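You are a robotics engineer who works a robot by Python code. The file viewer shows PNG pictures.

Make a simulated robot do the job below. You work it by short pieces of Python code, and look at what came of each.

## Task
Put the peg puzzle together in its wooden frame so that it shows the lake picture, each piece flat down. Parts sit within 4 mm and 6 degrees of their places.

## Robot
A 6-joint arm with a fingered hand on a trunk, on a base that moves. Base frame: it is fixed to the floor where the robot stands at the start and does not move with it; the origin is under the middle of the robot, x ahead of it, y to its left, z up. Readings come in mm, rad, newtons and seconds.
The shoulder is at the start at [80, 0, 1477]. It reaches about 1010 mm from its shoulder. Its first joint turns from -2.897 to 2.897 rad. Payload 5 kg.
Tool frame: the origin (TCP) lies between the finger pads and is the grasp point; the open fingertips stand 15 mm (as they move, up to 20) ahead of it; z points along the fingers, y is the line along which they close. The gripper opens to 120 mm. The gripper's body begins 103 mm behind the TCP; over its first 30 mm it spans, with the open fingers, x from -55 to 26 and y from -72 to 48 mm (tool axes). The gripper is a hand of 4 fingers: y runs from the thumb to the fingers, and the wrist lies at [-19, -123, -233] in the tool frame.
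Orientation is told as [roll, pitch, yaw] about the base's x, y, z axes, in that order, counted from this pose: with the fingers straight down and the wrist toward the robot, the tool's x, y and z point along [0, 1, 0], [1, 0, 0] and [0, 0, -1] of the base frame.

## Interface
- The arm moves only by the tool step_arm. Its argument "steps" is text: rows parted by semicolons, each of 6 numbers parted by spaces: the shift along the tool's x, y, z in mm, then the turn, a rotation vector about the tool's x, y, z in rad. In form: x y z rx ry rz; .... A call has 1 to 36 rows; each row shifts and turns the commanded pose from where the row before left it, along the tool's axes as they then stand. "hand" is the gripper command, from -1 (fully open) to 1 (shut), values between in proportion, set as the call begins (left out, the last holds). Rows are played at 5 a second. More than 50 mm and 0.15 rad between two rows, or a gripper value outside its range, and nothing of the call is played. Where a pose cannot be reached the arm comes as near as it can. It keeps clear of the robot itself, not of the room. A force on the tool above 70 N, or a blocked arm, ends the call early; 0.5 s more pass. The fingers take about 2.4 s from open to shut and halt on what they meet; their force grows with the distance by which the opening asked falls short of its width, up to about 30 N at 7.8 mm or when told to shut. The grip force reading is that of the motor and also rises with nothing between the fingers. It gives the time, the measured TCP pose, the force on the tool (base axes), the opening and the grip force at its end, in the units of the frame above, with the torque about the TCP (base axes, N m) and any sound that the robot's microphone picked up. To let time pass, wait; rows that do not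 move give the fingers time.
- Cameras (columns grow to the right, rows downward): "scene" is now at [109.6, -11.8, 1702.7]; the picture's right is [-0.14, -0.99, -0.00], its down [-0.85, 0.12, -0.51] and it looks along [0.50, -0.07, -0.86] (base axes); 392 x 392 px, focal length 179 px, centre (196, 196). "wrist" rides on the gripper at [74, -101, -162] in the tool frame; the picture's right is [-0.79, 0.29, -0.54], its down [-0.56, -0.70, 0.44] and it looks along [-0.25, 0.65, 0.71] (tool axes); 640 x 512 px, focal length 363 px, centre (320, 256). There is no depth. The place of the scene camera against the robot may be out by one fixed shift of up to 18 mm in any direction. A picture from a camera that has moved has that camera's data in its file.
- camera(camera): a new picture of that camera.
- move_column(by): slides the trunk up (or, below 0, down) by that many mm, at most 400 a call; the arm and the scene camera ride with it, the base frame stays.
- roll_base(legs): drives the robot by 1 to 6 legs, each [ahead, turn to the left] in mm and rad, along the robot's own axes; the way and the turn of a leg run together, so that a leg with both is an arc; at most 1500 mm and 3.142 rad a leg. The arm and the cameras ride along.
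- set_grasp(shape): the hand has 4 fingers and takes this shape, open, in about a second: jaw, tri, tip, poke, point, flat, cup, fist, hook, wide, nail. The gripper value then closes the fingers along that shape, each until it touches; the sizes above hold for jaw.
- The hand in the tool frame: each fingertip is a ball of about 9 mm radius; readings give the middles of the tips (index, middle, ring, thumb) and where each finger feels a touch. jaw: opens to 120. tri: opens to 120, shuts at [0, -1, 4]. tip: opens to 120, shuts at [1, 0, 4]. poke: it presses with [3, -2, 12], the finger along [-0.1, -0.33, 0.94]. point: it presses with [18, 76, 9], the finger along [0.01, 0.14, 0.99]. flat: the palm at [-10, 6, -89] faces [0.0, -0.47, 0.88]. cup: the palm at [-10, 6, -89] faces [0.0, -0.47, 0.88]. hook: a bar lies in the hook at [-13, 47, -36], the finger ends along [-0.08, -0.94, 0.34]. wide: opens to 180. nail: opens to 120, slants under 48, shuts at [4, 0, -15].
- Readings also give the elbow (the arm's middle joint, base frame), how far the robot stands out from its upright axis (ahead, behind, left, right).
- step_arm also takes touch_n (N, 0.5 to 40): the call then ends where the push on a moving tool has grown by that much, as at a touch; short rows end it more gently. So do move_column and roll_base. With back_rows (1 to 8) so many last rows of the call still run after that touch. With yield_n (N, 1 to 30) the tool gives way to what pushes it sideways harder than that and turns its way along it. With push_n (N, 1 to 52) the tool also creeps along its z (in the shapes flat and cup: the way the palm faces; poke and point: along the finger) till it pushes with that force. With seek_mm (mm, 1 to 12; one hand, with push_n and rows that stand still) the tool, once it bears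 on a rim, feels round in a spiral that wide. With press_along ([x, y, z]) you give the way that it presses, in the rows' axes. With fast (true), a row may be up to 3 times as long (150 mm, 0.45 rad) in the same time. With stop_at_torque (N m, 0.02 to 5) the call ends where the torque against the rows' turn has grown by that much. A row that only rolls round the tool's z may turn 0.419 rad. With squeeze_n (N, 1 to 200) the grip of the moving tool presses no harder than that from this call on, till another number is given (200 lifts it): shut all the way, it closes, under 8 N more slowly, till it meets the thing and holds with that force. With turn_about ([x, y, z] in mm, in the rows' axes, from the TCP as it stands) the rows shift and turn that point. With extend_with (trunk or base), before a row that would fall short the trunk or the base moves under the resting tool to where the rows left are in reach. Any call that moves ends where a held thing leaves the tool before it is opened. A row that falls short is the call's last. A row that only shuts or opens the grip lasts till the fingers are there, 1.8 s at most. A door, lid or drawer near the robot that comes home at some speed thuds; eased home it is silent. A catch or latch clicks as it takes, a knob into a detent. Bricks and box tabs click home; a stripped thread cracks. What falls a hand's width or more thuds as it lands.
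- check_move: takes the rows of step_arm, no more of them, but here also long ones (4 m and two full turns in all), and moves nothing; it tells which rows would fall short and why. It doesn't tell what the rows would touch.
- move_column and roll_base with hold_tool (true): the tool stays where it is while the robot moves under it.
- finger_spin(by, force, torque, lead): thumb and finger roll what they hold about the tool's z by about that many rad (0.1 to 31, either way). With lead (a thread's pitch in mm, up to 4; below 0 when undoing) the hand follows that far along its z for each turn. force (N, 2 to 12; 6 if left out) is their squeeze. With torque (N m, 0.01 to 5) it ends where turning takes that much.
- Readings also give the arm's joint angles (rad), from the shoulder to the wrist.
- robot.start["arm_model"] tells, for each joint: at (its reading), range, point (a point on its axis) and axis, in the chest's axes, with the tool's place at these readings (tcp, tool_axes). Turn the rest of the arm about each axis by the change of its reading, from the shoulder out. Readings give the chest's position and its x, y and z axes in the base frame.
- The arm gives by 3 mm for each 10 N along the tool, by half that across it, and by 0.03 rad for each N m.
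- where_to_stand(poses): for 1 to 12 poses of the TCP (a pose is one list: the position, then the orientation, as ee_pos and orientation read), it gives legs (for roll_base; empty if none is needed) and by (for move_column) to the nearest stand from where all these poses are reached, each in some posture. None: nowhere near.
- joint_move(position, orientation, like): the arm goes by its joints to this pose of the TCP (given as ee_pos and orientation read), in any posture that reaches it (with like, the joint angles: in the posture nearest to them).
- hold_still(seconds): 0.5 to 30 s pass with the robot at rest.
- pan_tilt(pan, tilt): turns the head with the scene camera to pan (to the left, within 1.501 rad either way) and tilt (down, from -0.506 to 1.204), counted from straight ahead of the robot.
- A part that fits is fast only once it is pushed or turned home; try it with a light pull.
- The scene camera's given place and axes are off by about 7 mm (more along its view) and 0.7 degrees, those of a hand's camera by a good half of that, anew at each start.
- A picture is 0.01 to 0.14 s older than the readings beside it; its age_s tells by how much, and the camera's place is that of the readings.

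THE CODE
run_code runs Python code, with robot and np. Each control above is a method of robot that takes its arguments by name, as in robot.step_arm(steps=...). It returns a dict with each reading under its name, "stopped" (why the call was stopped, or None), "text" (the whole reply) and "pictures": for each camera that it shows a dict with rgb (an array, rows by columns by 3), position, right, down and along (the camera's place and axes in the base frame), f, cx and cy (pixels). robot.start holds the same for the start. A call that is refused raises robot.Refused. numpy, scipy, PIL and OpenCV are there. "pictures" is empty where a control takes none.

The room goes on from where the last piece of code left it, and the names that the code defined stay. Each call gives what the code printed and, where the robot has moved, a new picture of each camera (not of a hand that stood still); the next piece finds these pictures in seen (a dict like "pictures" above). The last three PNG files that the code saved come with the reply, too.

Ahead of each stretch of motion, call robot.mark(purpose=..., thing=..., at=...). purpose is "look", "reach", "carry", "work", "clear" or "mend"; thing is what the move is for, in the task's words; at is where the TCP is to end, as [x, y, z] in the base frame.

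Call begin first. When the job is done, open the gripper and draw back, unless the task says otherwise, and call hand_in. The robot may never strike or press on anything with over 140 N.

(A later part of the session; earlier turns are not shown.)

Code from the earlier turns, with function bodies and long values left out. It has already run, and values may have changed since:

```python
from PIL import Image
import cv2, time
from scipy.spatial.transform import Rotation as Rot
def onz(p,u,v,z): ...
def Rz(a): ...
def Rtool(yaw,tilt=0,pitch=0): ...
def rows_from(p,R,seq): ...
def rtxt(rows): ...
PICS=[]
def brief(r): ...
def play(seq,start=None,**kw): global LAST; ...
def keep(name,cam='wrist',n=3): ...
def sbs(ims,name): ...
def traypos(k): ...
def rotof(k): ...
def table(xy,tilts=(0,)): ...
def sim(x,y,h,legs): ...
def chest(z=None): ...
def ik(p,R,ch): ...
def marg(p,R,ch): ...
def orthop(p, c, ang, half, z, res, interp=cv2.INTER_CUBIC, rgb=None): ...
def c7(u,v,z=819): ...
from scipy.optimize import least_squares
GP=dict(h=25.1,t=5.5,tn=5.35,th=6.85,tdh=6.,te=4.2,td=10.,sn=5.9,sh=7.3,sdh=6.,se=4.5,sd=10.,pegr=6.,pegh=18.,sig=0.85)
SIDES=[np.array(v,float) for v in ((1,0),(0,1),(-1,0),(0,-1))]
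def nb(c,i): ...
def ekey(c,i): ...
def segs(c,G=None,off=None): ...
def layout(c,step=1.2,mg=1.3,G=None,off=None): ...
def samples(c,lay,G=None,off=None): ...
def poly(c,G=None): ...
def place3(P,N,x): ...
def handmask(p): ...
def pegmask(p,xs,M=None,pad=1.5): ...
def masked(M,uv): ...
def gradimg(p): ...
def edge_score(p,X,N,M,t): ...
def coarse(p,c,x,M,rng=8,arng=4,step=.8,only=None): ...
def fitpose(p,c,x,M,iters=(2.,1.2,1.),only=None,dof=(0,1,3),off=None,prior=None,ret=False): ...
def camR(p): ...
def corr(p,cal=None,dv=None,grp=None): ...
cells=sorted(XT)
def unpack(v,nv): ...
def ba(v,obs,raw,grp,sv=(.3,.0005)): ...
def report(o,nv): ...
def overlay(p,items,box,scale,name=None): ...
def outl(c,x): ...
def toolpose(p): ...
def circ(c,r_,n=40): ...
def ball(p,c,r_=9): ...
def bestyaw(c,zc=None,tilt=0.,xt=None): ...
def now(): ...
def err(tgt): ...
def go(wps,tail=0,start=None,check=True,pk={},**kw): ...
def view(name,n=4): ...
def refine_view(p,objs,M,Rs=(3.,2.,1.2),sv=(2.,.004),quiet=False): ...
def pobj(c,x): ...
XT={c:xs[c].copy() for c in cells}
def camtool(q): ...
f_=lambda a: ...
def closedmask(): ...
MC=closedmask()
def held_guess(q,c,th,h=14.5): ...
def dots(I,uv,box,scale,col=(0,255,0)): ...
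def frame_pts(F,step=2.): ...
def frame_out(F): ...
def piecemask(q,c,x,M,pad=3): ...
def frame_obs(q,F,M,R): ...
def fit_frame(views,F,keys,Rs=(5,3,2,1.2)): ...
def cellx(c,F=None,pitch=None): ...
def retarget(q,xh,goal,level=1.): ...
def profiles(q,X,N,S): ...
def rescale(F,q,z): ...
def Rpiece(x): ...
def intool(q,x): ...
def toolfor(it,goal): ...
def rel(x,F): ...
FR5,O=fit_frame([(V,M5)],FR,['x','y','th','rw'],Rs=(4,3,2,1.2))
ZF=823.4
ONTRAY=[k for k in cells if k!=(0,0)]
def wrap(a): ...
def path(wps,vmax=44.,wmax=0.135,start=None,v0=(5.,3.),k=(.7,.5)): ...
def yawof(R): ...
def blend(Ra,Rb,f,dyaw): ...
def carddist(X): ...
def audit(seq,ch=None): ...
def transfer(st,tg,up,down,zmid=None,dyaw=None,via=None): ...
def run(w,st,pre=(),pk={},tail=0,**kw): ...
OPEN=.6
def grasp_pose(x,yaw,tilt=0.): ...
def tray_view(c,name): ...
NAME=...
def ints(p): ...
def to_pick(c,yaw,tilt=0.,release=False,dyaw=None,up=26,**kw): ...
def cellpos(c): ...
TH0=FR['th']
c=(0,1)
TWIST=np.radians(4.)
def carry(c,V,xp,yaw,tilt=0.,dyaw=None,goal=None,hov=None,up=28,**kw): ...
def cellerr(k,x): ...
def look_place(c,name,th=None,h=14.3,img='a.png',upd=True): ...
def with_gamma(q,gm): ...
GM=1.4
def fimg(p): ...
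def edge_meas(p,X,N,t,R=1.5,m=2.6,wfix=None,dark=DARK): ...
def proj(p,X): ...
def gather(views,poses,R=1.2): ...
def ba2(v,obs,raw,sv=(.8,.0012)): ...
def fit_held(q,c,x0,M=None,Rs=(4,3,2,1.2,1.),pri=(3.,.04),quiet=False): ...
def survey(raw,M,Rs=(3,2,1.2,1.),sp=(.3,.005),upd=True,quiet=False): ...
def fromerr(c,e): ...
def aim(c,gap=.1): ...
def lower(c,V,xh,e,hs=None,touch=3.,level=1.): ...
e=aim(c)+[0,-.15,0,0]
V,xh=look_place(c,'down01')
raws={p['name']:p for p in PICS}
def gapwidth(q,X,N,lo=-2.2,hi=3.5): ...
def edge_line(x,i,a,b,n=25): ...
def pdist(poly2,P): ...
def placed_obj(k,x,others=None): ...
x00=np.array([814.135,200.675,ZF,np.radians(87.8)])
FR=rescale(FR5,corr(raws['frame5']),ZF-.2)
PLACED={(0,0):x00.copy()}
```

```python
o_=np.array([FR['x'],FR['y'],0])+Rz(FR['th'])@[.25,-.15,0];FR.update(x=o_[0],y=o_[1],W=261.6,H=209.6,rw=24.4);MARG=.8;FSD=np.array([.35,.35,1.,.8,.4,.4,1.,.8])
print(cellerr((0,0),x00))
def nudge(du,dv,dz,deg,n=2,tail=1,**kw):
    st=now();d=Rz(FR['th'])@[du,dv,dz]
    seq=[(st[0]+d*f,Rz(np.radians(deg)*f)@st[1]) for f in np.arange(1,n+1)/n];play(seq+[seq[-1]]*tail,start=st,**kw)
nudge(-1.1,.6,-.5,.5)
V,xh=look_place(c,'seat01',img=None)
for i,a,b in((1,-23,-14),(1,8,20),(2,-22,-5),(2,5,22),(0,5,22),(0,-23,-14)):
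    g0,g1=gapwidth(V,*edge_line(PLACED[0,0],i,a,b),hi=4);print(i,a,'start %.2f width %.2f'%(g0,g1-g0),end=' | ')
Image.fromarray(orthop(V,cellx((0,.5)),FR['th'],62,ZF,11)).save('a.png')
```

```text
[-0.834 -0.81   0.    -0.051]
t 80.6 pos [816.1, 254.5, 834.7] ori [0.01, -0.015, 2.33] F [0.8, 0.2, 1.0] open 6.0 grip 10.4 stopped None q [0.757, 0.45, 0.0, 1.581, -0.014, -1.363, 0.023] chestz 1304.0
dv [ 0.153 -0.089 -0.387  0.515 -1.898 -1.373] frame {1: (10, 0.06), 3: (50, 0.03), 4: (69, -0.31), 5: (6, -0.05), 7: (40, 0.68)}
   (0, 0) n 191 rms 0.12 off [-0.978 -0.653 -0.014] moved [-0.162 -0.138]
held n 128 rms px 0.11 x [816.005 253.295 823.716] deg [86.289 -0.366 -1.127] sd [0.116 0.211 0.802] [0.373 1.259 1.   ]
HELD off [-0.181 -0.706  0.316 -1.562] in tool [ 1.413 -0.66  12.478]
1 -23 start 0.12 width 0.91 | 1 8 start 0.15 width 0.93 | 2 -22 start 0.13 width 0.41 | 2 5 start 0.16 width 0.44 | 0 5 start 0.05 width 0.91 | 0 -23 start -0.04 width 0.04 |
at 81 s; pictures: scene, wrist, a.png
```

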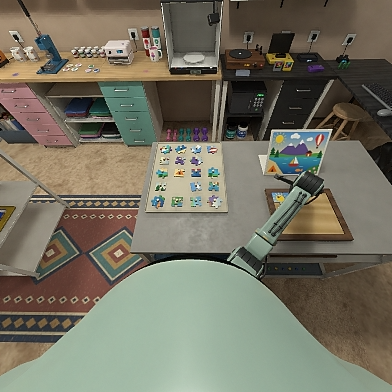

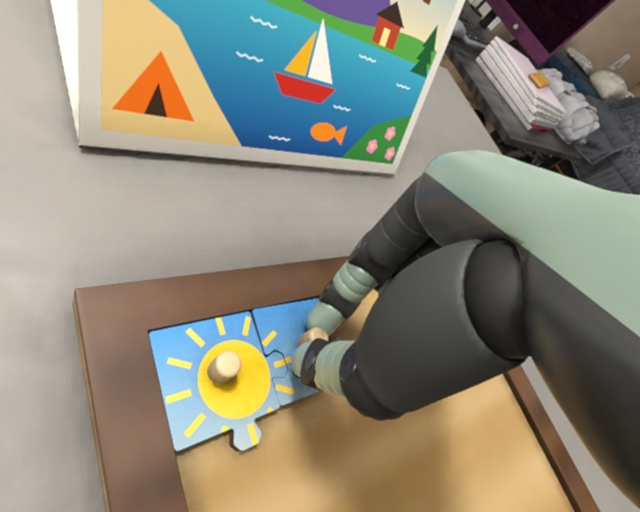

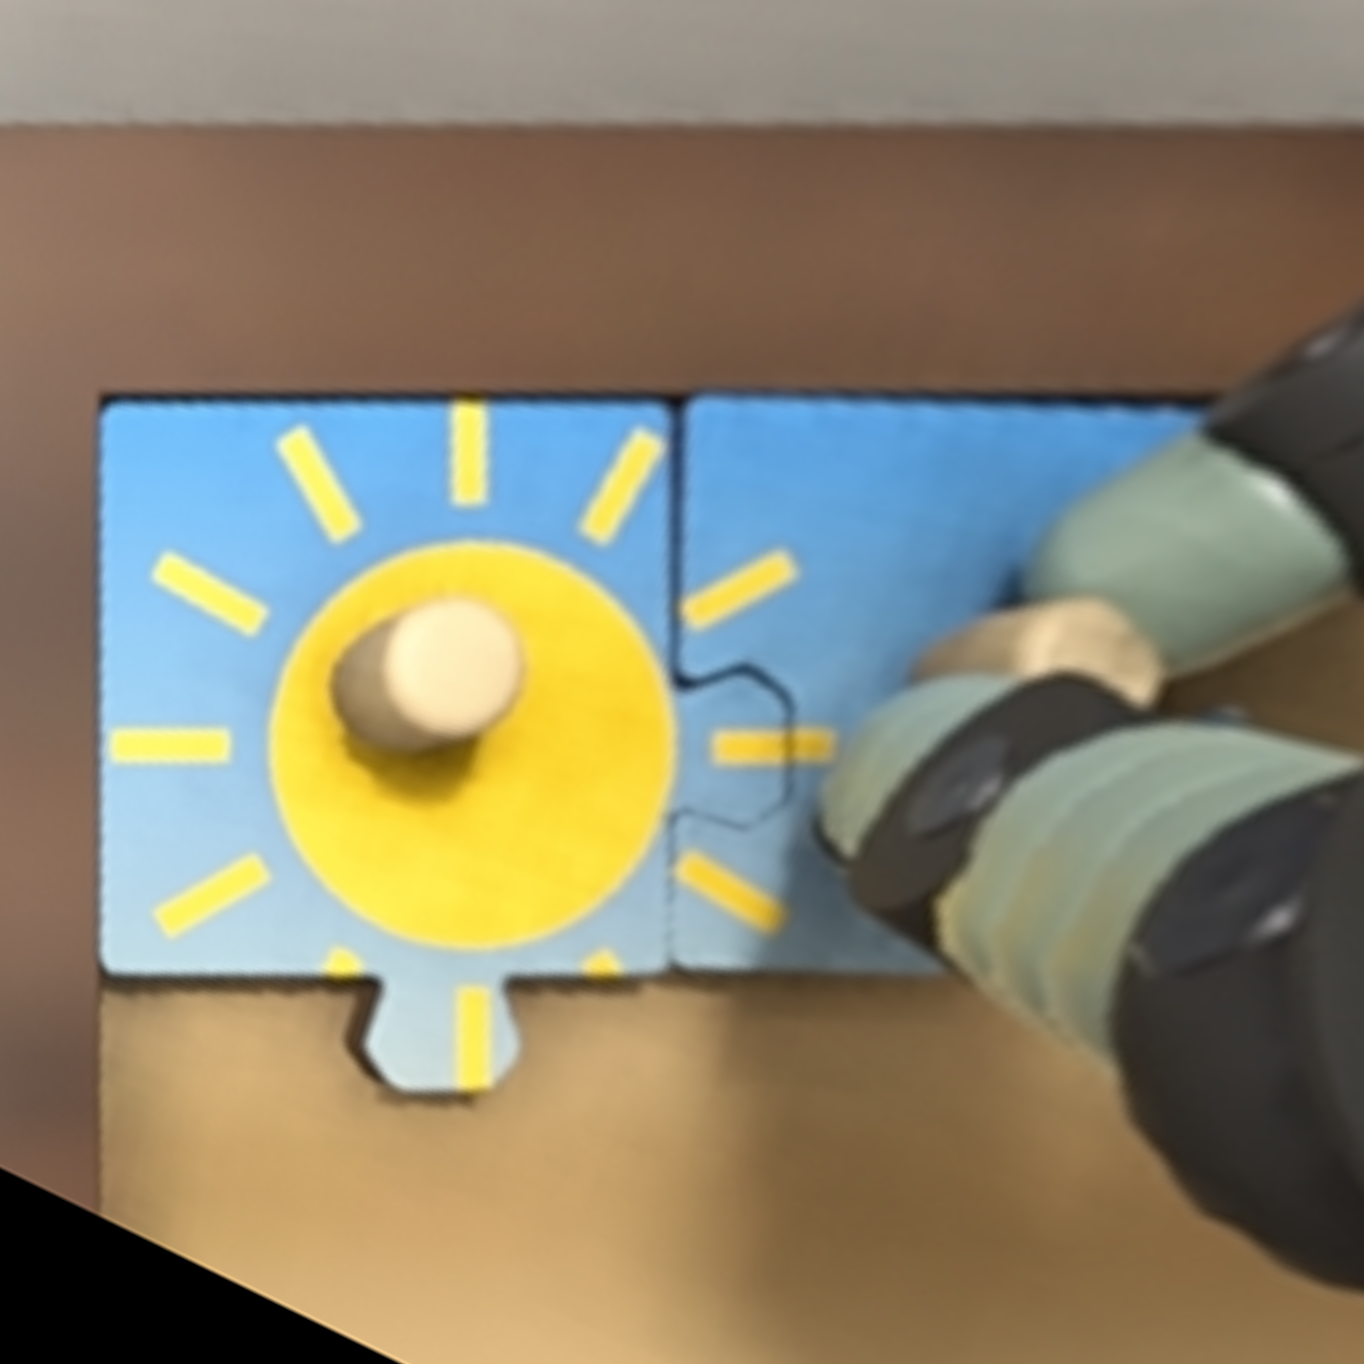

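```python
nudge(.15,0,-.2,1.2,n=2,tail=0)
V,xh=look_place(c,'seat01b',img=None)
for i,a,b in((1,-23,-14),(1,8,20),(2,-22,-5),(2,5,22),(0,5,22),(0,-23,-14)):
    g0,g1=gapwidth(V,*edge_line(PLACED[0,0],i,a,b),hi=4);print(i,a,'start %.2f width %.2f'%(g0,g1-g0),end=' | ')
Image.fromarray(orthop(V,cellx((0,.5)),FR['th'],62,ZF,8)).save('a.png')
def plan(c,zc=None,tilts=(0,),show=8,xt=None):
    ch=chest(zc);x=XT[c] if xt is None else xt;rot=wrap(TH0-x[3]-TWIST);Y=np.radians(np.arange(0,360,4.));out=[]
    for t in tilts:
        a=np.minimum(marg(np.r_[x[:2],829],Rtool(Y,t),ch),marg(np.r_[x[:2],858],Rtool(Y,t),ch));b=np.minimum(marg(cellpos(c),Rtool(Y+rot,t),ch),marg(cellpos(c)+[0,0,32],Rtool(Y+rot,t),ch))
        out+=[(round(float(min(u,w)),2),round(np.degrees(y)),round(np.degrees(y+rot))%360,round(np.degrees(t))) for y,u,w in zip(Y,a,b)]
    out.sort(reverse=True);ok=[o for o in out if o[0]>.08]
    print(c,'rot %.0f'%np.degrees(rot),'best',out[:3],'pick range',(min(o[1] for o in ok),max(o[1] for o in ok)) if ok else None)
print()
for k in cells[2:]: plan(k)
```

```text
t 81.2 pos [816.1, 254.2, 834.6] ori [0.011, -0.018, 2.344] F [-0.1, 1.9, 2.3] open 6.0 grip 9.4 stopped None q [0.763, 0.449, 0.0, 1.581, -0.002, -1.361, 0.005] chestz 1304.0
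dv [-0.152  0.169  0.077  0.855 -0.602 -0.459] frame {1: (10, 0.03), 3: (50, 0.2), 4: (67, -0.2), 5: (5, 0.02), 7: (40, 0.49)}
   (0, 0) n 191 rms 0.15 off [-1.005 -0.54  -0.046] moved [-0.114 -0.023]
held n 118 rms px 0.11 x [815.731 253.313 823.12 ] deg [86.715 -0.77  -0.492] sd [0.14  0.232 0.897] [0.441 1.471 1.115]
HELD off [-0.173 -0.431 -0.28  -1.136] in tool [ 1.256 -0.278 12.833]
1 -23 start 0.14 width 0.89 | 1 8 start 0.14 width 0.95 | 2 -22 start 0.14 width 0.41 | 2 5 start 0.15 width 0.41 | 0 5 start 0.00 width 0.68 | 0 -23 start -0.12 width 0.01 | 
(0, 2) rot 94 best [(-0.16, 136, 230, 0), (-0.17, 140, 234, 0), (-0.18, 132, 226, 0)] pick range None
(0, 3) rot -104 best [(0.33, 216, 112, 0), (0.31, 220, 116, 0), (0.31, 212, 108, 0)] pick range (160, 252)
(0, 4) rot -102 best [(-0.06, 168, 66, 0), (-0.06, 164, 62, 0), (-0.06, 160, 58, 0)] pick range None
(1, 0) rot -3 best [(0.33, 164, 161, 0), (0.31, 168, 165, 0), (0.31, 160, 157, 0)] pick range (120, 216)
(1, 1) rot 93 best [(0.14, 120, 213, 0), (0.12, 124, 217, 0), (0.11, 116, 209, 0)] pick range (116, 128)
(1, 2) rot 96 best [(0.09, 124, 220, 0), (0.06, 128, 224, 0), (0.05, 120, 216, 0)] pick range (124, 124)
(1, 3) rot 81 best [(0.09, 112, 193, 0), (0.07, 116, 197, 0), (0.07, 108, 189, 0)] pick range (112, 112)
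(1, 4) rot 84 best [(-0.13, 116, 200, 0), (-0.17, 120, 204, 0), (-0.17, 112, 196, 0)] pick range None
(2, 0) rot 167 best [(0.11, 268, 75, 0), (0.1, 264, 71, 0), (0.07, 272, 79, 0)] pick range (264, 268)
(2, 1) rot -100 best [(0.13, 232, 132, 0), (0.12, 228, 128, 0), (0.1, 236, 136, 0)] pick range (224, 236)
(2, 2) rot 91 best [(-0.14, 180, 271, 0), (-0.15, 184, 275, 0), (-0.15, 176, 267, 0)] pick range None
(2, 3) rot 3 best [(0.28, 128, 131, 0), (0.28, 124, 127, 0), (0.26, 192, 195, 0)] pick range (100, 208)
(2, 4) rot -180 best [(0.29, 236, 56, 0), (0.27, 240, 60, 0), (0.25, 232, 52, 0)] pick range (216, 256)
(3, 0) rot 0 best [(0.19, 172, 172, 0), (0.18, 176, 176, 0), (0.17, 168, 168, 0)] pick range (88, 188)
(3, 1) rot -82 best [(-0.07, 180, 98, 0), (-0.07, 176, 94, 0), (-0.07, 172, 90, 0)] pick range None
(3, 2) rot -5 best [(0.38, 156, 151, 0), (0.36, 160, 155, 0), (0.36, 152, 147, 0)] pick range (84, 204)
(3, 3) rot -86 best [(0.2, 248, 162, 0), (0.2, 244, 158, 0), (0.18, 240, 154, 0)] pick range (140, 264)
(3, 4) rot 178 best [(0.16, 240, 58, 0), (0.14, 236, 54, 0), (0.13, 244, 62, 0)] pick range (228, 248)
at 81 s; pictures: scene, wrist, a.png
```

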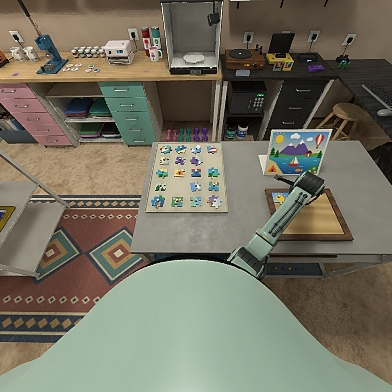

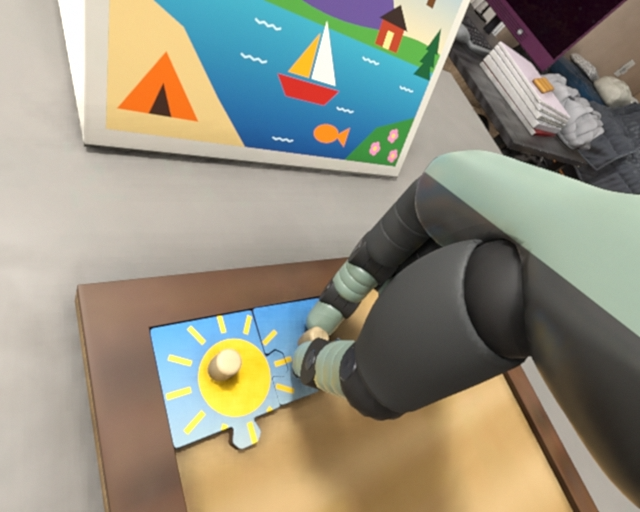

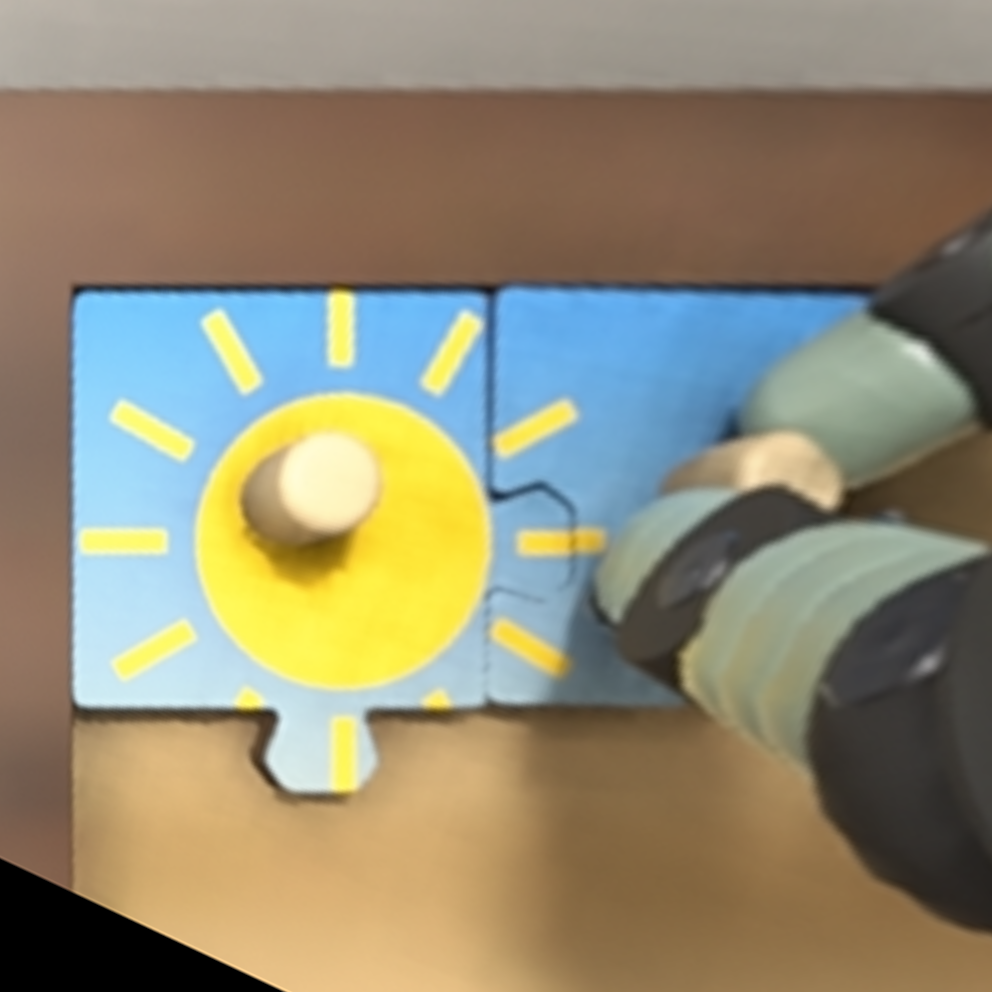

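```python
MO=handmask(raws['rel00'])|MC
def joints(q,c):
    o=[]
    for i in range(4):
        if nb(c,i) is None or nb(c,i) in PLACED:
            w=[]
            for a,b in((-23,-14),(14,23)):
                X,N=edge_line(PLACED[c],i,a,b)
                if masked(q['M'],proj(q,X+N*3)).mean()>.2 or masked(q['M'],proj(q,X-N*2)).mean()>.2: w.append(None);continue
                g0,g1=gapwidth(q,X,N,hi=4);w.append(round(float(g1-g0),2))
            o.append(('right','up','left','down')[i]+str(w))
    print('joints',c,' '.join(o))
def release(c,xh,lift=(.1,.3,1.)):
    robot.mark(purpose="clear",thing=NAME[c],at=ints(now()[0]+[0,0,26]))
    st=now();play([(st[0]+[0,0,h],st[1]) for h in lift],start=st,hand=OPEN)
    x=np.array(xh[:4]);q=PICS[-1]['q'];x[:3]=onz(q,*proj(q,x[:3]),ZF);PLACED[c]=x
    V=view('rel%d%d'%c,6);raw=PICS[-1];raw['M']=pegmask(V,PLACED.values(),MO.copy())
    q,uv=survey(raw,raw['M'],sp=(.5,.012));raw['q']=q;raw['placed']={k:x.copy() for k,x in PLACED.items()};joints(q,c)
    Image.fromarray(orthop(q,cellx(c),FR['th'],65,ZF,8)).save('a.png');return q
V=release(c,xh)
```

```text
t 83.4 pos [815.7, 254.4, 834.2] ori [0.011, -0.016, 2.344] F [0.3, 0.7, 0.6] open 21.7 grip 0.1 stopped None q [0.763, 0.45, 0.0, 1.58, 0.0, -1.36, 0.003] chestz 1304.0
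dv [-0.213  0.076  0.171  0.831 -0.415 -0.979] frame {1: (10, 0.05), 3: (48, 0.07), 4: (66, -0.07), 5: (6, 0.02), 7: (38, 0.66)}
   (0, 0) n 227 rms 0.22 off [-0.96  -0.493 -0.081] moved [-0.045  0.047]
   (0, 1) n 88 rms 0.23 off [-0.728 -0.423  0.217] moved [-0.061 -0.356]
joints (0, 1) up[1.07, None] left[0.53, 0.51]
at 83 s; pictures: scene, wrist, a.png
```

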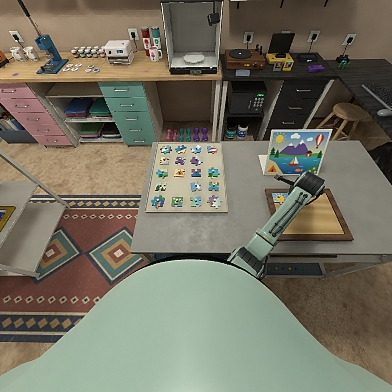

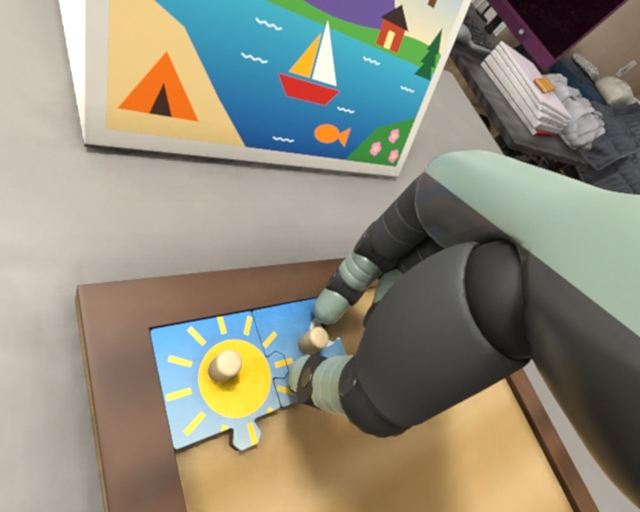

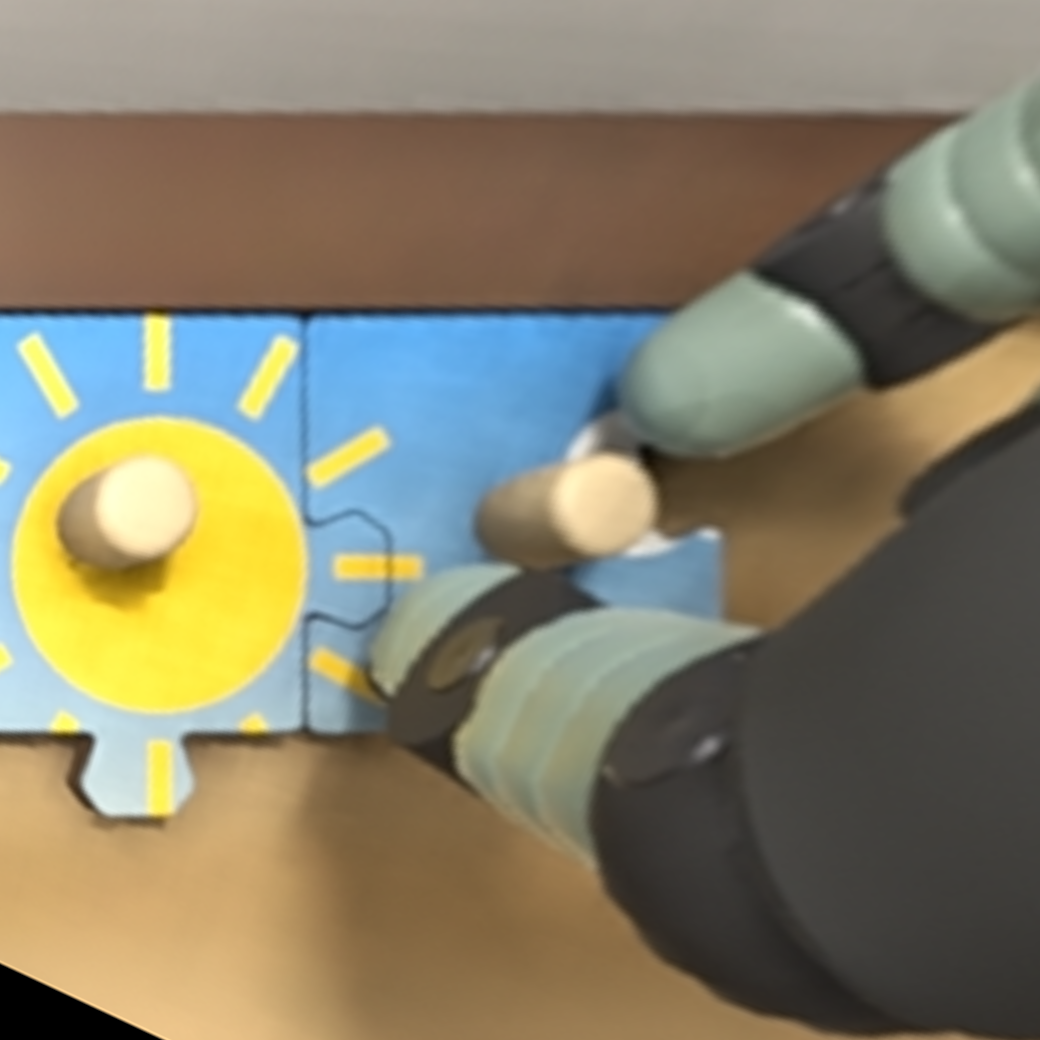

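```python
HOV=11.5
def to_pick(c,yaw,tilt=0.,release=False,dyaw=None,up=26,**kw):
    st=now();tg=grasp_pose(XT[c],yaw,tilt);robot.mark(purpose="reach",thing=NAME[c],at=ints(tg[0]))
    pre=[(st[0]+[0,0,h],st[1]) for h in(.05,.1,.3,.8)] if release else []
    run(transfer(st,tg,up,28,dyaw=dyaw,**kw),st,pre=pre,hand=OPEN)
    return tray_view(c,'pick%d%d'%c)
def pick_ok(V,xp,yaw,tilt=0.):
    d=camtool(V)[0]-grasp_pose(xp,yaw,tilt)[0];print('grasp correction',-d);return np.abs(d).max()<4.5
c=(1,0);YAW=np.radians(148.)
V,xp=to_pick(c,YAW,up=25)
assert pick_ok(V,xp,YAW)
it0=carry(c,V,xp,YAW)
V,xh=look_place(c,'hov10');print(aim(c,gap=0))
```

```text
rows 21 margin 0.14 q5 1.74 D 579 elbow z 914 card 111 max dq 0.10
t 88.1 pos [721.4, -367.6, 829.6] ori [0.0, 0.001, 2.587] F [0.1, -0.5, 0.2] open 25.0 grip 0.1 stopped None q [-0.469, 0.379, 0.0, 1.662, -0.539, -1.641, 0.84] chestz 1303.9
err [ 2.737 -1.667  0.251 -0.844  0.707  4.271] lean [0.0006, 0.0114]
view fit n 1413 rms px 0.32 dv [-0.459 -0.203  0.094 -0.919  1.863  0.311]
piece vs map [0.    0.079] peg in tool [ 0.787  2.122 14.467]
grasp correction [-2.679  1.805 -0.166]
rows 24 margin 0.04 q5 1.77 D 564 elbow z 904 card 153 max dq 0.12
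t 93.8 pos [864.7, 201.5, 850.4] ori [-0.003, 0.001, 2.529] F [0.3, -0.4, -0.3] open 6.9 grip 9.5 stopped None q [0.796, 0.328, 0.0, 1.829, 0.119, -1.515, -0.187] chestz 1304.0
err [-0.019  0.391  1.15   3.227 -2.266  1.315] lean [0.0005, 0.0117]
dv [-0.245 -0.114  0.571  0.567 -0.193 -0.52 ] frame {1: (39, -0.05), 2: (13, -0.53), 3: (49, 0.06), 4: (60, -0.17), 5: (4, 0.07), 7: (38, 0.76)}
   (0, 0) n 156 rms 0.24 off [-0.912 -0.377 -0.065] moved [-0.115  0.052]
   (0, 1) n 77 rms 0.28 off [-0.757 -0.435  0.357] moved [ 0.01  -0.029]
held n 113 rms px 0.26 x [865.969 197.062 839.443] deg [84.404 -2.877 -4.722] sd [0.353 0.744 1.27 ] [0.477 0.851 0.85 ]
HELD off [-2.501 -0.743 16.043 -3.447] in tool [ 2.768 -3.797 10.429]
neighbours want [[-0.95, -0.38, -0.02]]
[-0.947 -0.383  0.    -0.019]
at 94 s; pictures: scene, wrist, a.png
```

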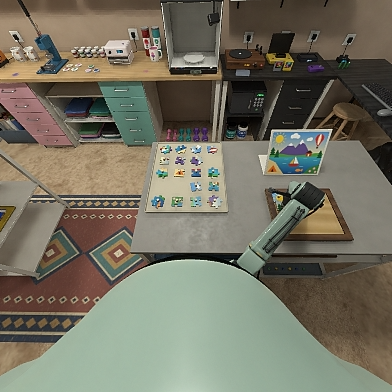

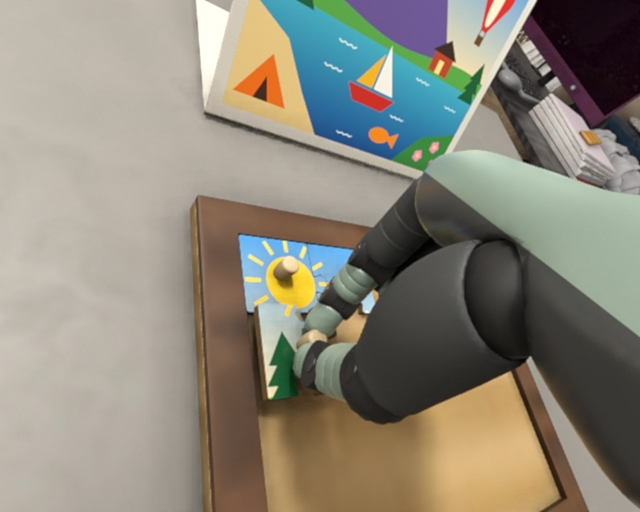

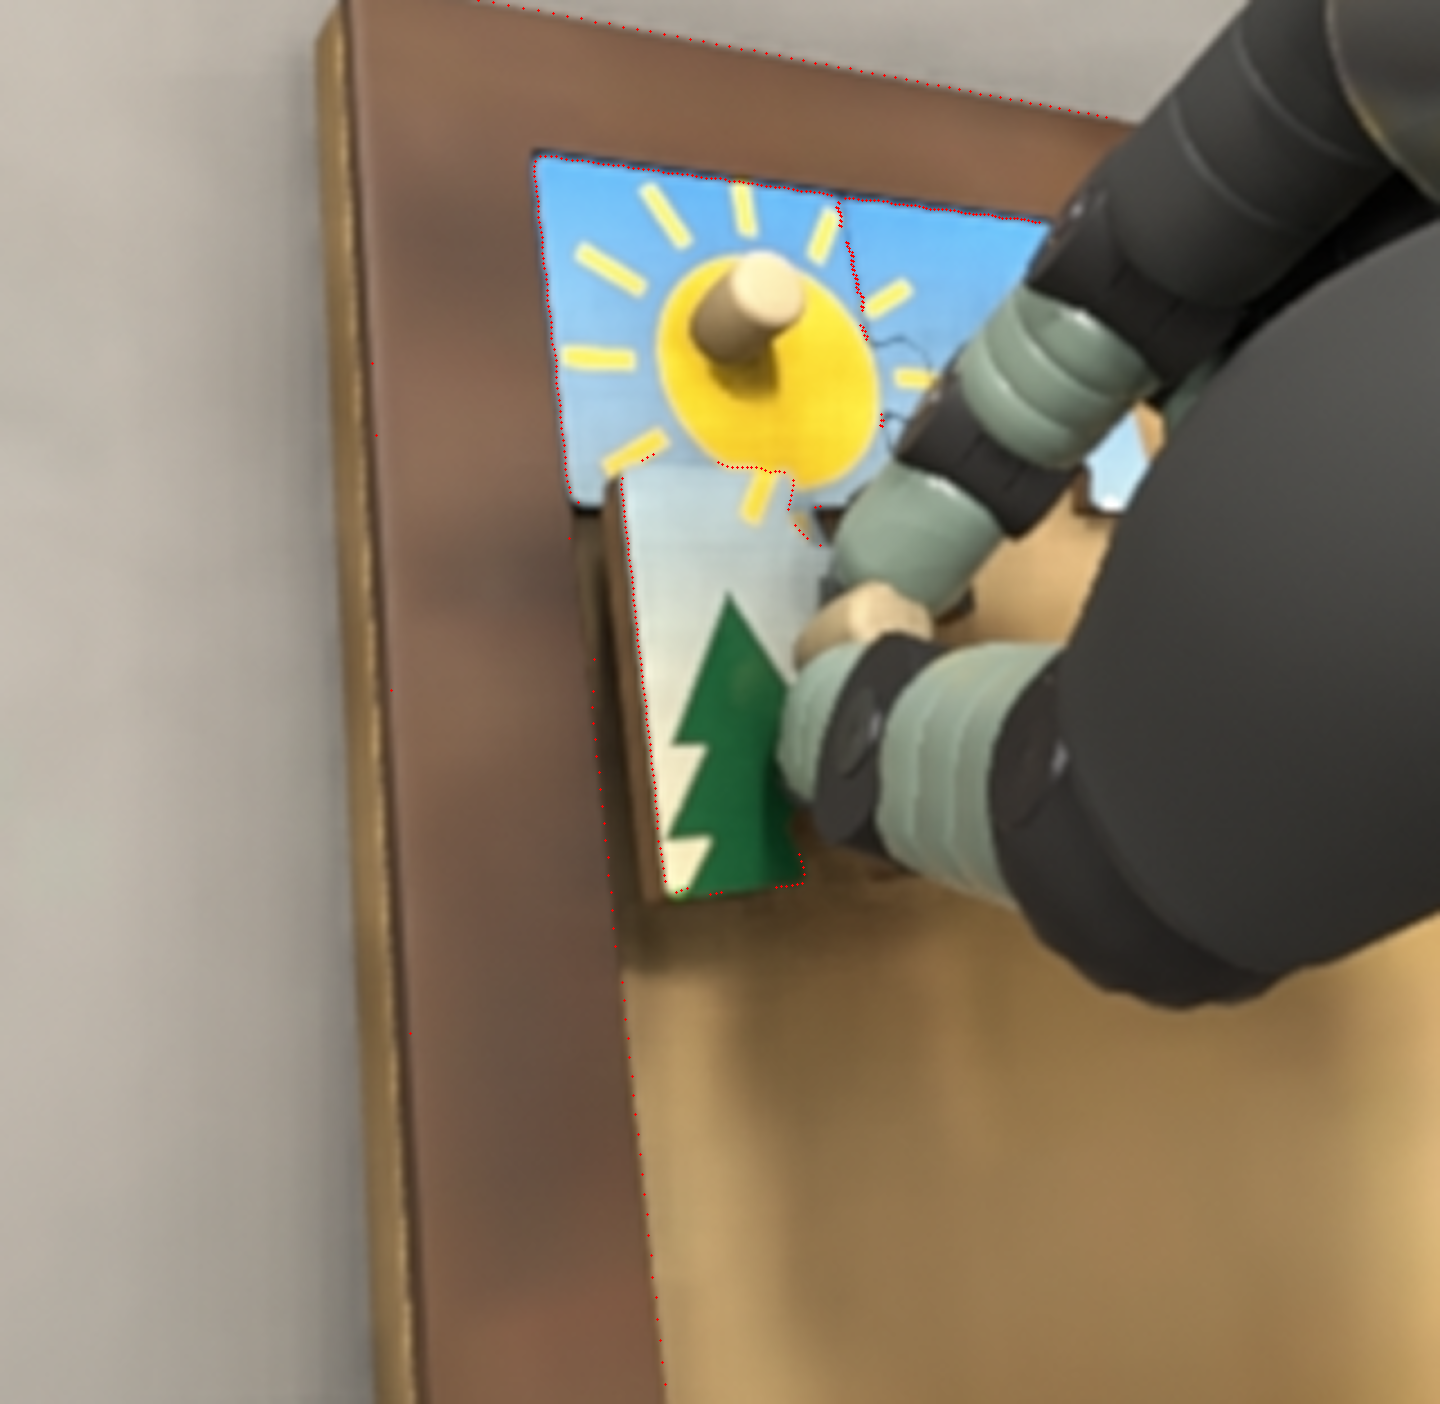

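```python
from scipy.ndimage import maximum_filter
TEX={}
def texture_edges(c,q,x,M,res=5):
    half=38;I=orthop(q,x,x[3],half,x[2],res).astype(np.float32);I=cv2.GaussianBlur(I,(0,0),1.2)
    gx=cv2.Sobel(I,cv2.CV_32F,1,0)/8*res;gy=cv2.Sobel(I,cv2.CV_32F,0,1)/8*res
    a=(gx*gx).sum(2);b=(gy*gy).sum(2);d=(gx*gy).sum(2);mag=np.sqrt(a+b);ang=.5*np.arctan2(2*d,a-b)
    yy,xx=np.mgrid[:I.shape[0],:I.shape[1]].astype(np.float32);cs,sn=np.cos(ang).astype(np.float32),np.sin(ang).astype(np.float32)
    at=lambda k:cv2.remap(mag,xx+k*cs,yy+k*sn,cv2.INTER_LINEAR)
    pk=(mag>=at(1))&(mag>=at(-1))&(mag>32)&(np.maximum(at(8),at(-8))<.5*mag)
    v_,u=np.nonzero(pk);P=np.c_[(u+.5)/res-half,half-(v_+.5)/res];N=np.c_[cs[v_,u],-sn[v_,u]]
    ok=(pdist(poly(c),P)<-2.2)&(np.linalg.norm(P,axis=1)>8);P,N=P[ok],N[ok]
    _,i=np.unique(np.floor(P/.8),axis=0,return_index=True);P,N=P[i],N[i]
    if len(P)==0: return np.zeros((0,2)),np.zeros((0,2))
    X,NN=place3(P,N,x);m=edge_meas(q,X,NN,0.,R=.9);ok=m['ok']&(m['sd']<.25)&~masked(cv2.dilate(M,np.ones((5,5),np.uint8)),m['uv'])
    return (P+N*(m['e']/m['k'])[:,None])[ok],N[ok]
def pegrim(x,q):
    a=np.linspace(0,2*np.pi,40,endpoint=False);N=np.c_[np.cos(a),np.sin(a)];return N*5.85,N
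PZ=np.array([1.1,-1.3,13.1]);PSD=np.array([.8,.7,.55])
def fit_held(q,c,x0,M=None,Rs=(4,3,2,1.2,1.),quiet=False,tex=True,tsd=.035,pz=None):
    M=MC if M is None else M;pz=PZ if pz is None else pz
    x=np.array(x0,float);P,N,si,kn=samples(c,layout(c,.7,1.2));wt=np.where(kn,1.6,1.);t=np.full(len(P),GP['t']);no=len(P)
    if tex and c in TEX and len(TEX[c][0]): P=np.r_[P,TEX[c][0]];N=np.r_[N,TEX[c][1]];wt=np.r_[wt,np.full(len(TEX[c][0]),1.3)];t=np.r_[t,np.zeros(len(TEX[c][0]))]
    tp,tR=camtool(q)
    for R in Rs:
        X,NN=place3(P,N,x);m=edge_meas(q,X,NN,t,R=R,dark=np.array([85,62,40.]));ok=m['ok']&~masked(M,m['uv'])&(m['sd']<.5)
        if R>2.5: ok[no:]=False
        sd=m['sd'][ok]*wt[ok]
        def f(xx):
            ax=Rpiece(xx)[:,2];a=tR.T@(xx[:3]+9*ax-tp);b=tR.T@(xx[:3]-tp)
            return np.r_[((proj(q,place3(P[ok],None,xx)[0])-m['uv'][ok])*m['ni'][ok]).sum(1)/sd/2,(np.r_[a[:2],a[2]+9]-pz)/PSD,xx[4:]/tsd]
        o=least_squares(f,x,loss='soft_l1',f_scale=.7,x_scale=[1,1,1,.03,.03,.03]);x=o.x
    s_=np.sqrt(np.diag(np.linalg.pinv(o.jac.T@o.jac)));rms=np.sqrt(np.mean(np.minimum((o.fun[:-5]*sd*2)**2,1)))
    if not quiet: print('held n',ok[:no].sum(),ok[no:].sum(),'rms px %.2f'%rms,'tilt',np.degrees(x[4:]),'sd',s_[:3],np.degrees(s_[3:]))
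    return x,m['uv'][ok]
def learn(c,q,x):
    TEX[c]=texture_edges(c,q,x,pegmask(q,[x],MO.copy()));print('texture points',len(TEX[c][0]))
raws={p['name']:p for p in PICS}
qp,_=refine_view(raws['pick10'],[pobj(k,XT[k]) for k in ONTRAY+[c]],pegmask(corr(raws['pick10']),XT.values(),MO.copy()),Rs=(4,3,2,1.2),sv=(1.,.0015))
learn(c,qp,xp)
x0=held_guess(V,c,TH0,13.1);print(cellerr(c,x0))
for tex in(False,True):
    xh,uvh=fit_held(V,c,x0,tex=tex);print(cellerr(c,xh),intool(V,xh)[0])
box=(235,285,355,415);ax=Rpiece(xh)[:,2]
Image.fromarray(dots(overlay(V,[(outl(c,xh),(255,0,0)),(circ(xh[:3]+16*ax,6),(255,0,0)),(circ(xh[:3],5),(255,0,0))],box,9),uvh,box,9,(0,0,255))).save('a.png')
```

```text
view fit n 1413 rms px 0.32 dv [-0.459 -0.203  0.094 -0.919  1.863  0.311]
texture points 90
[-0.546 -0.206 13.379 -1.5  ]
held n 123 0 rms px 0.29 tilt [-0.802 -2.528] sd [0.194 0.399 0.68 ] [0.384 0.698 0.744]
[-0.495  0.067 12.976 -2.131] [ 1.537 -2.027 13.5  ]
held n 123 90 rms px 0.20 tilt [-0.343 -0.926] sd [0.196 0.375 0.598] [0.264 0.453 0.528]
[ 0.025  0.192 12.135 -1.23 ] [ 1.173 -1.639 14.343]
at 94 s; pictures: a.png
```

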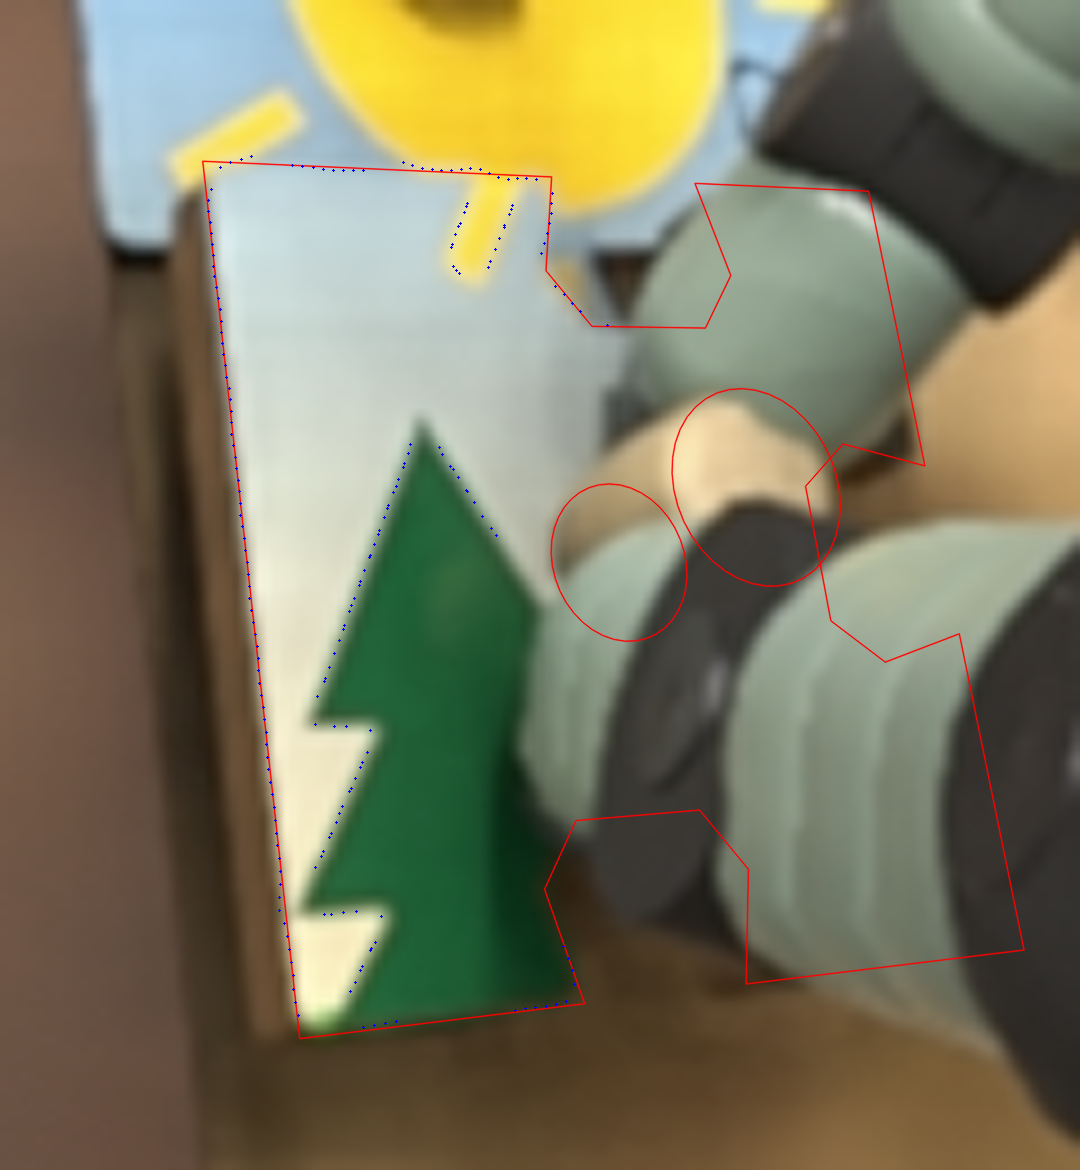

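```python
def lower(c,V,xh,e,touch=3.,level=1.,end=-1.8):
    h0=xh[2]-ZF;seq=[]
    top=[(.6,h0+(8-h0)*.35),(1,h0+(8-h0)*.8),(1,7.6)] if h0>8.6 else [(1,h0)]
    t1=None
    for f,h in top+[(1,h) for h in(6.2,4.8,3.2,1.6,.3,-.8,end) if h<h0-.5]:
        ee=np.array(e,float);ee[2]=h;g=fromerr(c,ee)
        g[:2]=xh[:2]+f*(g[:2]-xh[:2]);g[3]=xh[3]+f*wrap(g[3]-xh[3]);seq.append(retarget(V,xh,g,level*f))
    play(seq,start=camtool(V),touch_n=touch);print('of',len(seq),'rows')
def look_place(c,name,th=None,img='a.png',upd=True,x0=None,pz=None,ortho_=False):
    V=view(name,6);raw=PICS[-1]
    xh,_=fit_held(V,c,held_guess(V,c,TH0 if th is None else th,13.3),quiet=True,pz=pz)
    M=pegmask(V,PLACED.values(),piecemask(V,c,xh,MC));raw['M']=M
    q,uv=survey(raw,M,upd=upd)
    it=intool(V,xh);tp,tR=camtool(q);Rp=tR@it[1];th_=np.arctan2(Rp[1,0],Rp[0,0]);tl=Rot.from_matrix(Rp@Rz(th_).T).as_rotvec()
    xh,uvh=fit_held(q,c,np.r_[tp+tR@it[0],th_,tl[:2]],Rs=(1.2,1.),pz=pz)
    print('HELD off',cellerr(c,xh),'in tool',intool(q,xh)[0]);raw['q']=q;raw['xh']=xh;raw['placed']={k:x.copy() for k,x in PLACED.items()};raw['c']=c
    box=(200,250,390,450)
    if img:
        A=dots(overlay(q,[],box,4.5),np.r_[uv,uvh],box,4.5,(255,0,0))
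        sbs([A,orthop(q,cellx(c),FR['th'],50,ZF,9)],img)
    return q,xh
e=np.array([-.7,-.4,0,0]);lower(c,V,xh,e)
V,xh=look_place(c,'down10')
```

```text
t 95.9 pos [864.1, 202.2, 842.4] ori [0.006, -0.014, 2.545] F [0.4, 0.8, 1.4] open 6.9 grip 9.5 stopped stopped in row 8: the force on the tool changed by as much as was asked; the commanded pose now lies on the row's line, as far along as the tool got q [0.808, 0.311, 0.0, 1.824, 0.147, -1.484, -0.206] chestz 1303.9
of 10 rows
dv [ 0.582  0.458 -0.28   0.135 -0.671  0.555] frame {1: (21, -0.01), 2: (7, -0.65), 3: (44, -0.04), 4: (58, -0.1), 5: (12, 0.22), 7: (28, 0.92)}
   (0, 0) n 144 rms 0.23 off [-0.818 -0.27  -0.06 ] moved [-0.103  0.098]
   (0, 1) n 65 rms 0.25 off [-0.839 -0.384  0.464] moved [-0.053 -0.08 ]
held n 112 90 rms px 0.22 tilt [-0.229  2.105] sd [0.199 0.336 0.515] [0.268 0.466 0.545]
HELD off [-1.157 -0.763  5.959 -0.744] in tool [ 1.661 -1.931 13.283]
at 96 s; pictures: scene, wrist, a.png
```

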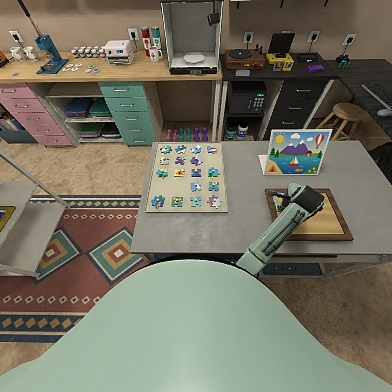

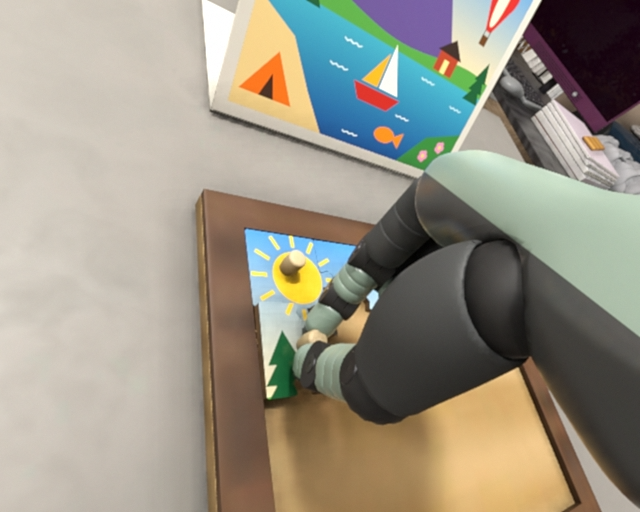

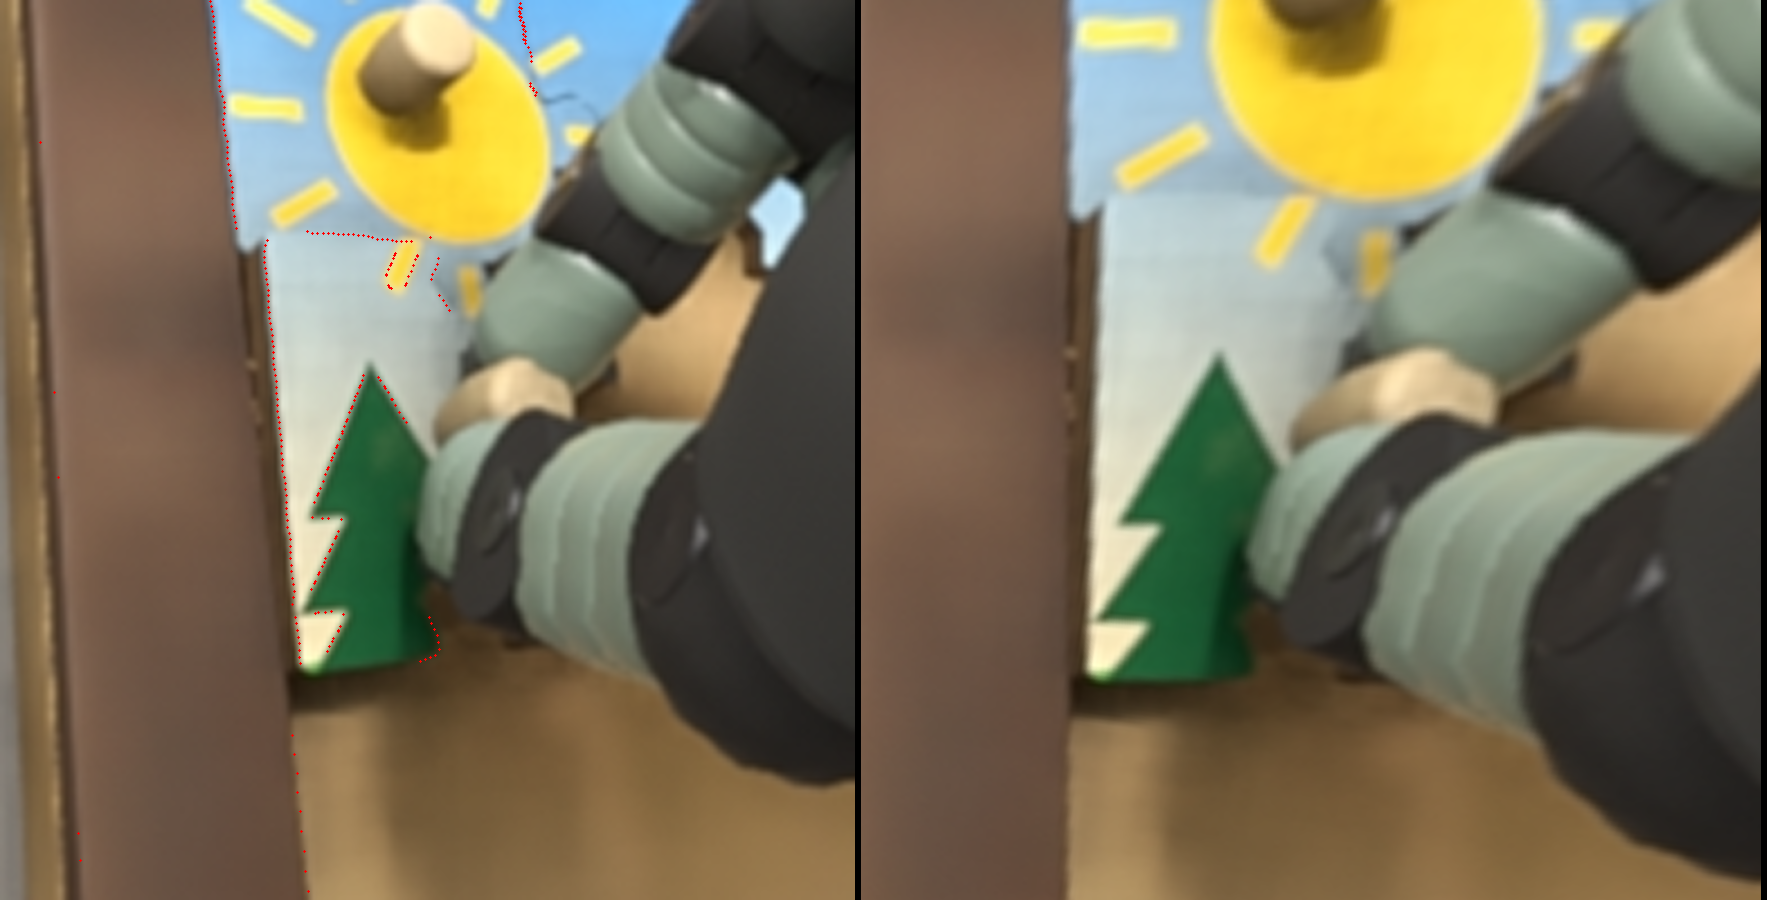

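```python
raws={p['name']:p for p in PICS}
def sideprof(q,c,x,i,a,b):
    nn=SIDES[i];t=np.abs(nn[::-1]);P=nn*GP['h']+np.outer(np.linspace(a,b,30),t);X,_=place3(P,None,x);Z=np.arange(-1.5,9.6,.5)
    uv=proj(q,X[:,None]-np.outer(Z,[0,0,1])[None]).astype(np.float32)-.5
    return cv2.remap(q['rgb'].astype(np.float32),uv[...,0],uv[...,1],cv2.INTER_CUBIC).mean(0)[:,0].round().astype(int)
print(np.arange(-1.5,9.6,.5))
print(sideprof(raws['hov01']['q'],(0,1),raws['hov01']['xh'],2,-22,-14))
print(sideprof(raws['hov01']['q'],(0,1),raws['hov01']['xh'],2,5,22))
print(sideprof(raws['hov10']['q'],(1,0),fit_held(raws['hov10']['q'],c,held_guess(raws['hov10']['q'],c,TH0,13.3),quiet=True)[0],2,-20,10))
q_=corr(raws['frame1']);x_=fit_held(q_,(0,0),held_guess(q_,(0,0),TH0),quiet=True)[0]
print(sideprof(q_,(0,0),x_,3,-23,-14))
for k,i in(((3,0),3),((2,0),1),((3,0),2),((1,4),0)):
    X,N=edge_line(XT[k],i,-22,-14);print(k,i,(((qp['position']-X)*N).sum(1)/(qp['position'][2]-X[:,2])).mean().round(2),sideprof(qp,k,XT[k],i,-22,-14))
sbs([overlay(q_,[],(235,320,315,420),9),overlay(raws['hov01']['q'],[],(235,305,305,415),9)],'a.png')
```

```text
[-1.5 -1.  -0.5  0.   0.5  1.   1.5  2.   2.5  3.   3.5  4.   4.5  5.   5.5  6.   6.5  7.   7.5  8.   8.5  9.   9.5]
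[194 185 170 149 131 120 117 119 123 124 125 124 122 118 112 103  95  89  86  85  86  86  88]
[143 140 132 121 112 107 107 110 113 114 114 113 111 107 100  91  81  73  69  68  68  69  69]
[233 225 204 173 141 115 100  96  98 101 103 103 101  96  87  74  61  52  46  44  45  47  49]
[194 184 163 133 100  74  62  61  65  68  69  69  69  69  69  69  68  66  65  65  66  66  67]
(3, 0) 3 0.74 [ 37  36  35  35  36  41  50  64  80  95 109 118 123 123 120 116 111 108 105 104 103 103 104]
(2, 0) 1 0.55 [ 70  66  61  54  47  41  38  36  36  41  53  65  83 105 121 136 150 154 156 160 160 161 164]
(3, 0) 2 0.95 [41 41 41 41 41 41 41 41 40 40 40 41 43 46 51 56 62 67 72 77 82 86 90]
(1, 4) 0 1.15 [259 255 225 173 118  78  60  58  58  55  55  71 104 146 183 209 220 224 226 228 230 233 236]
at 96 s; pictures: a.png
```

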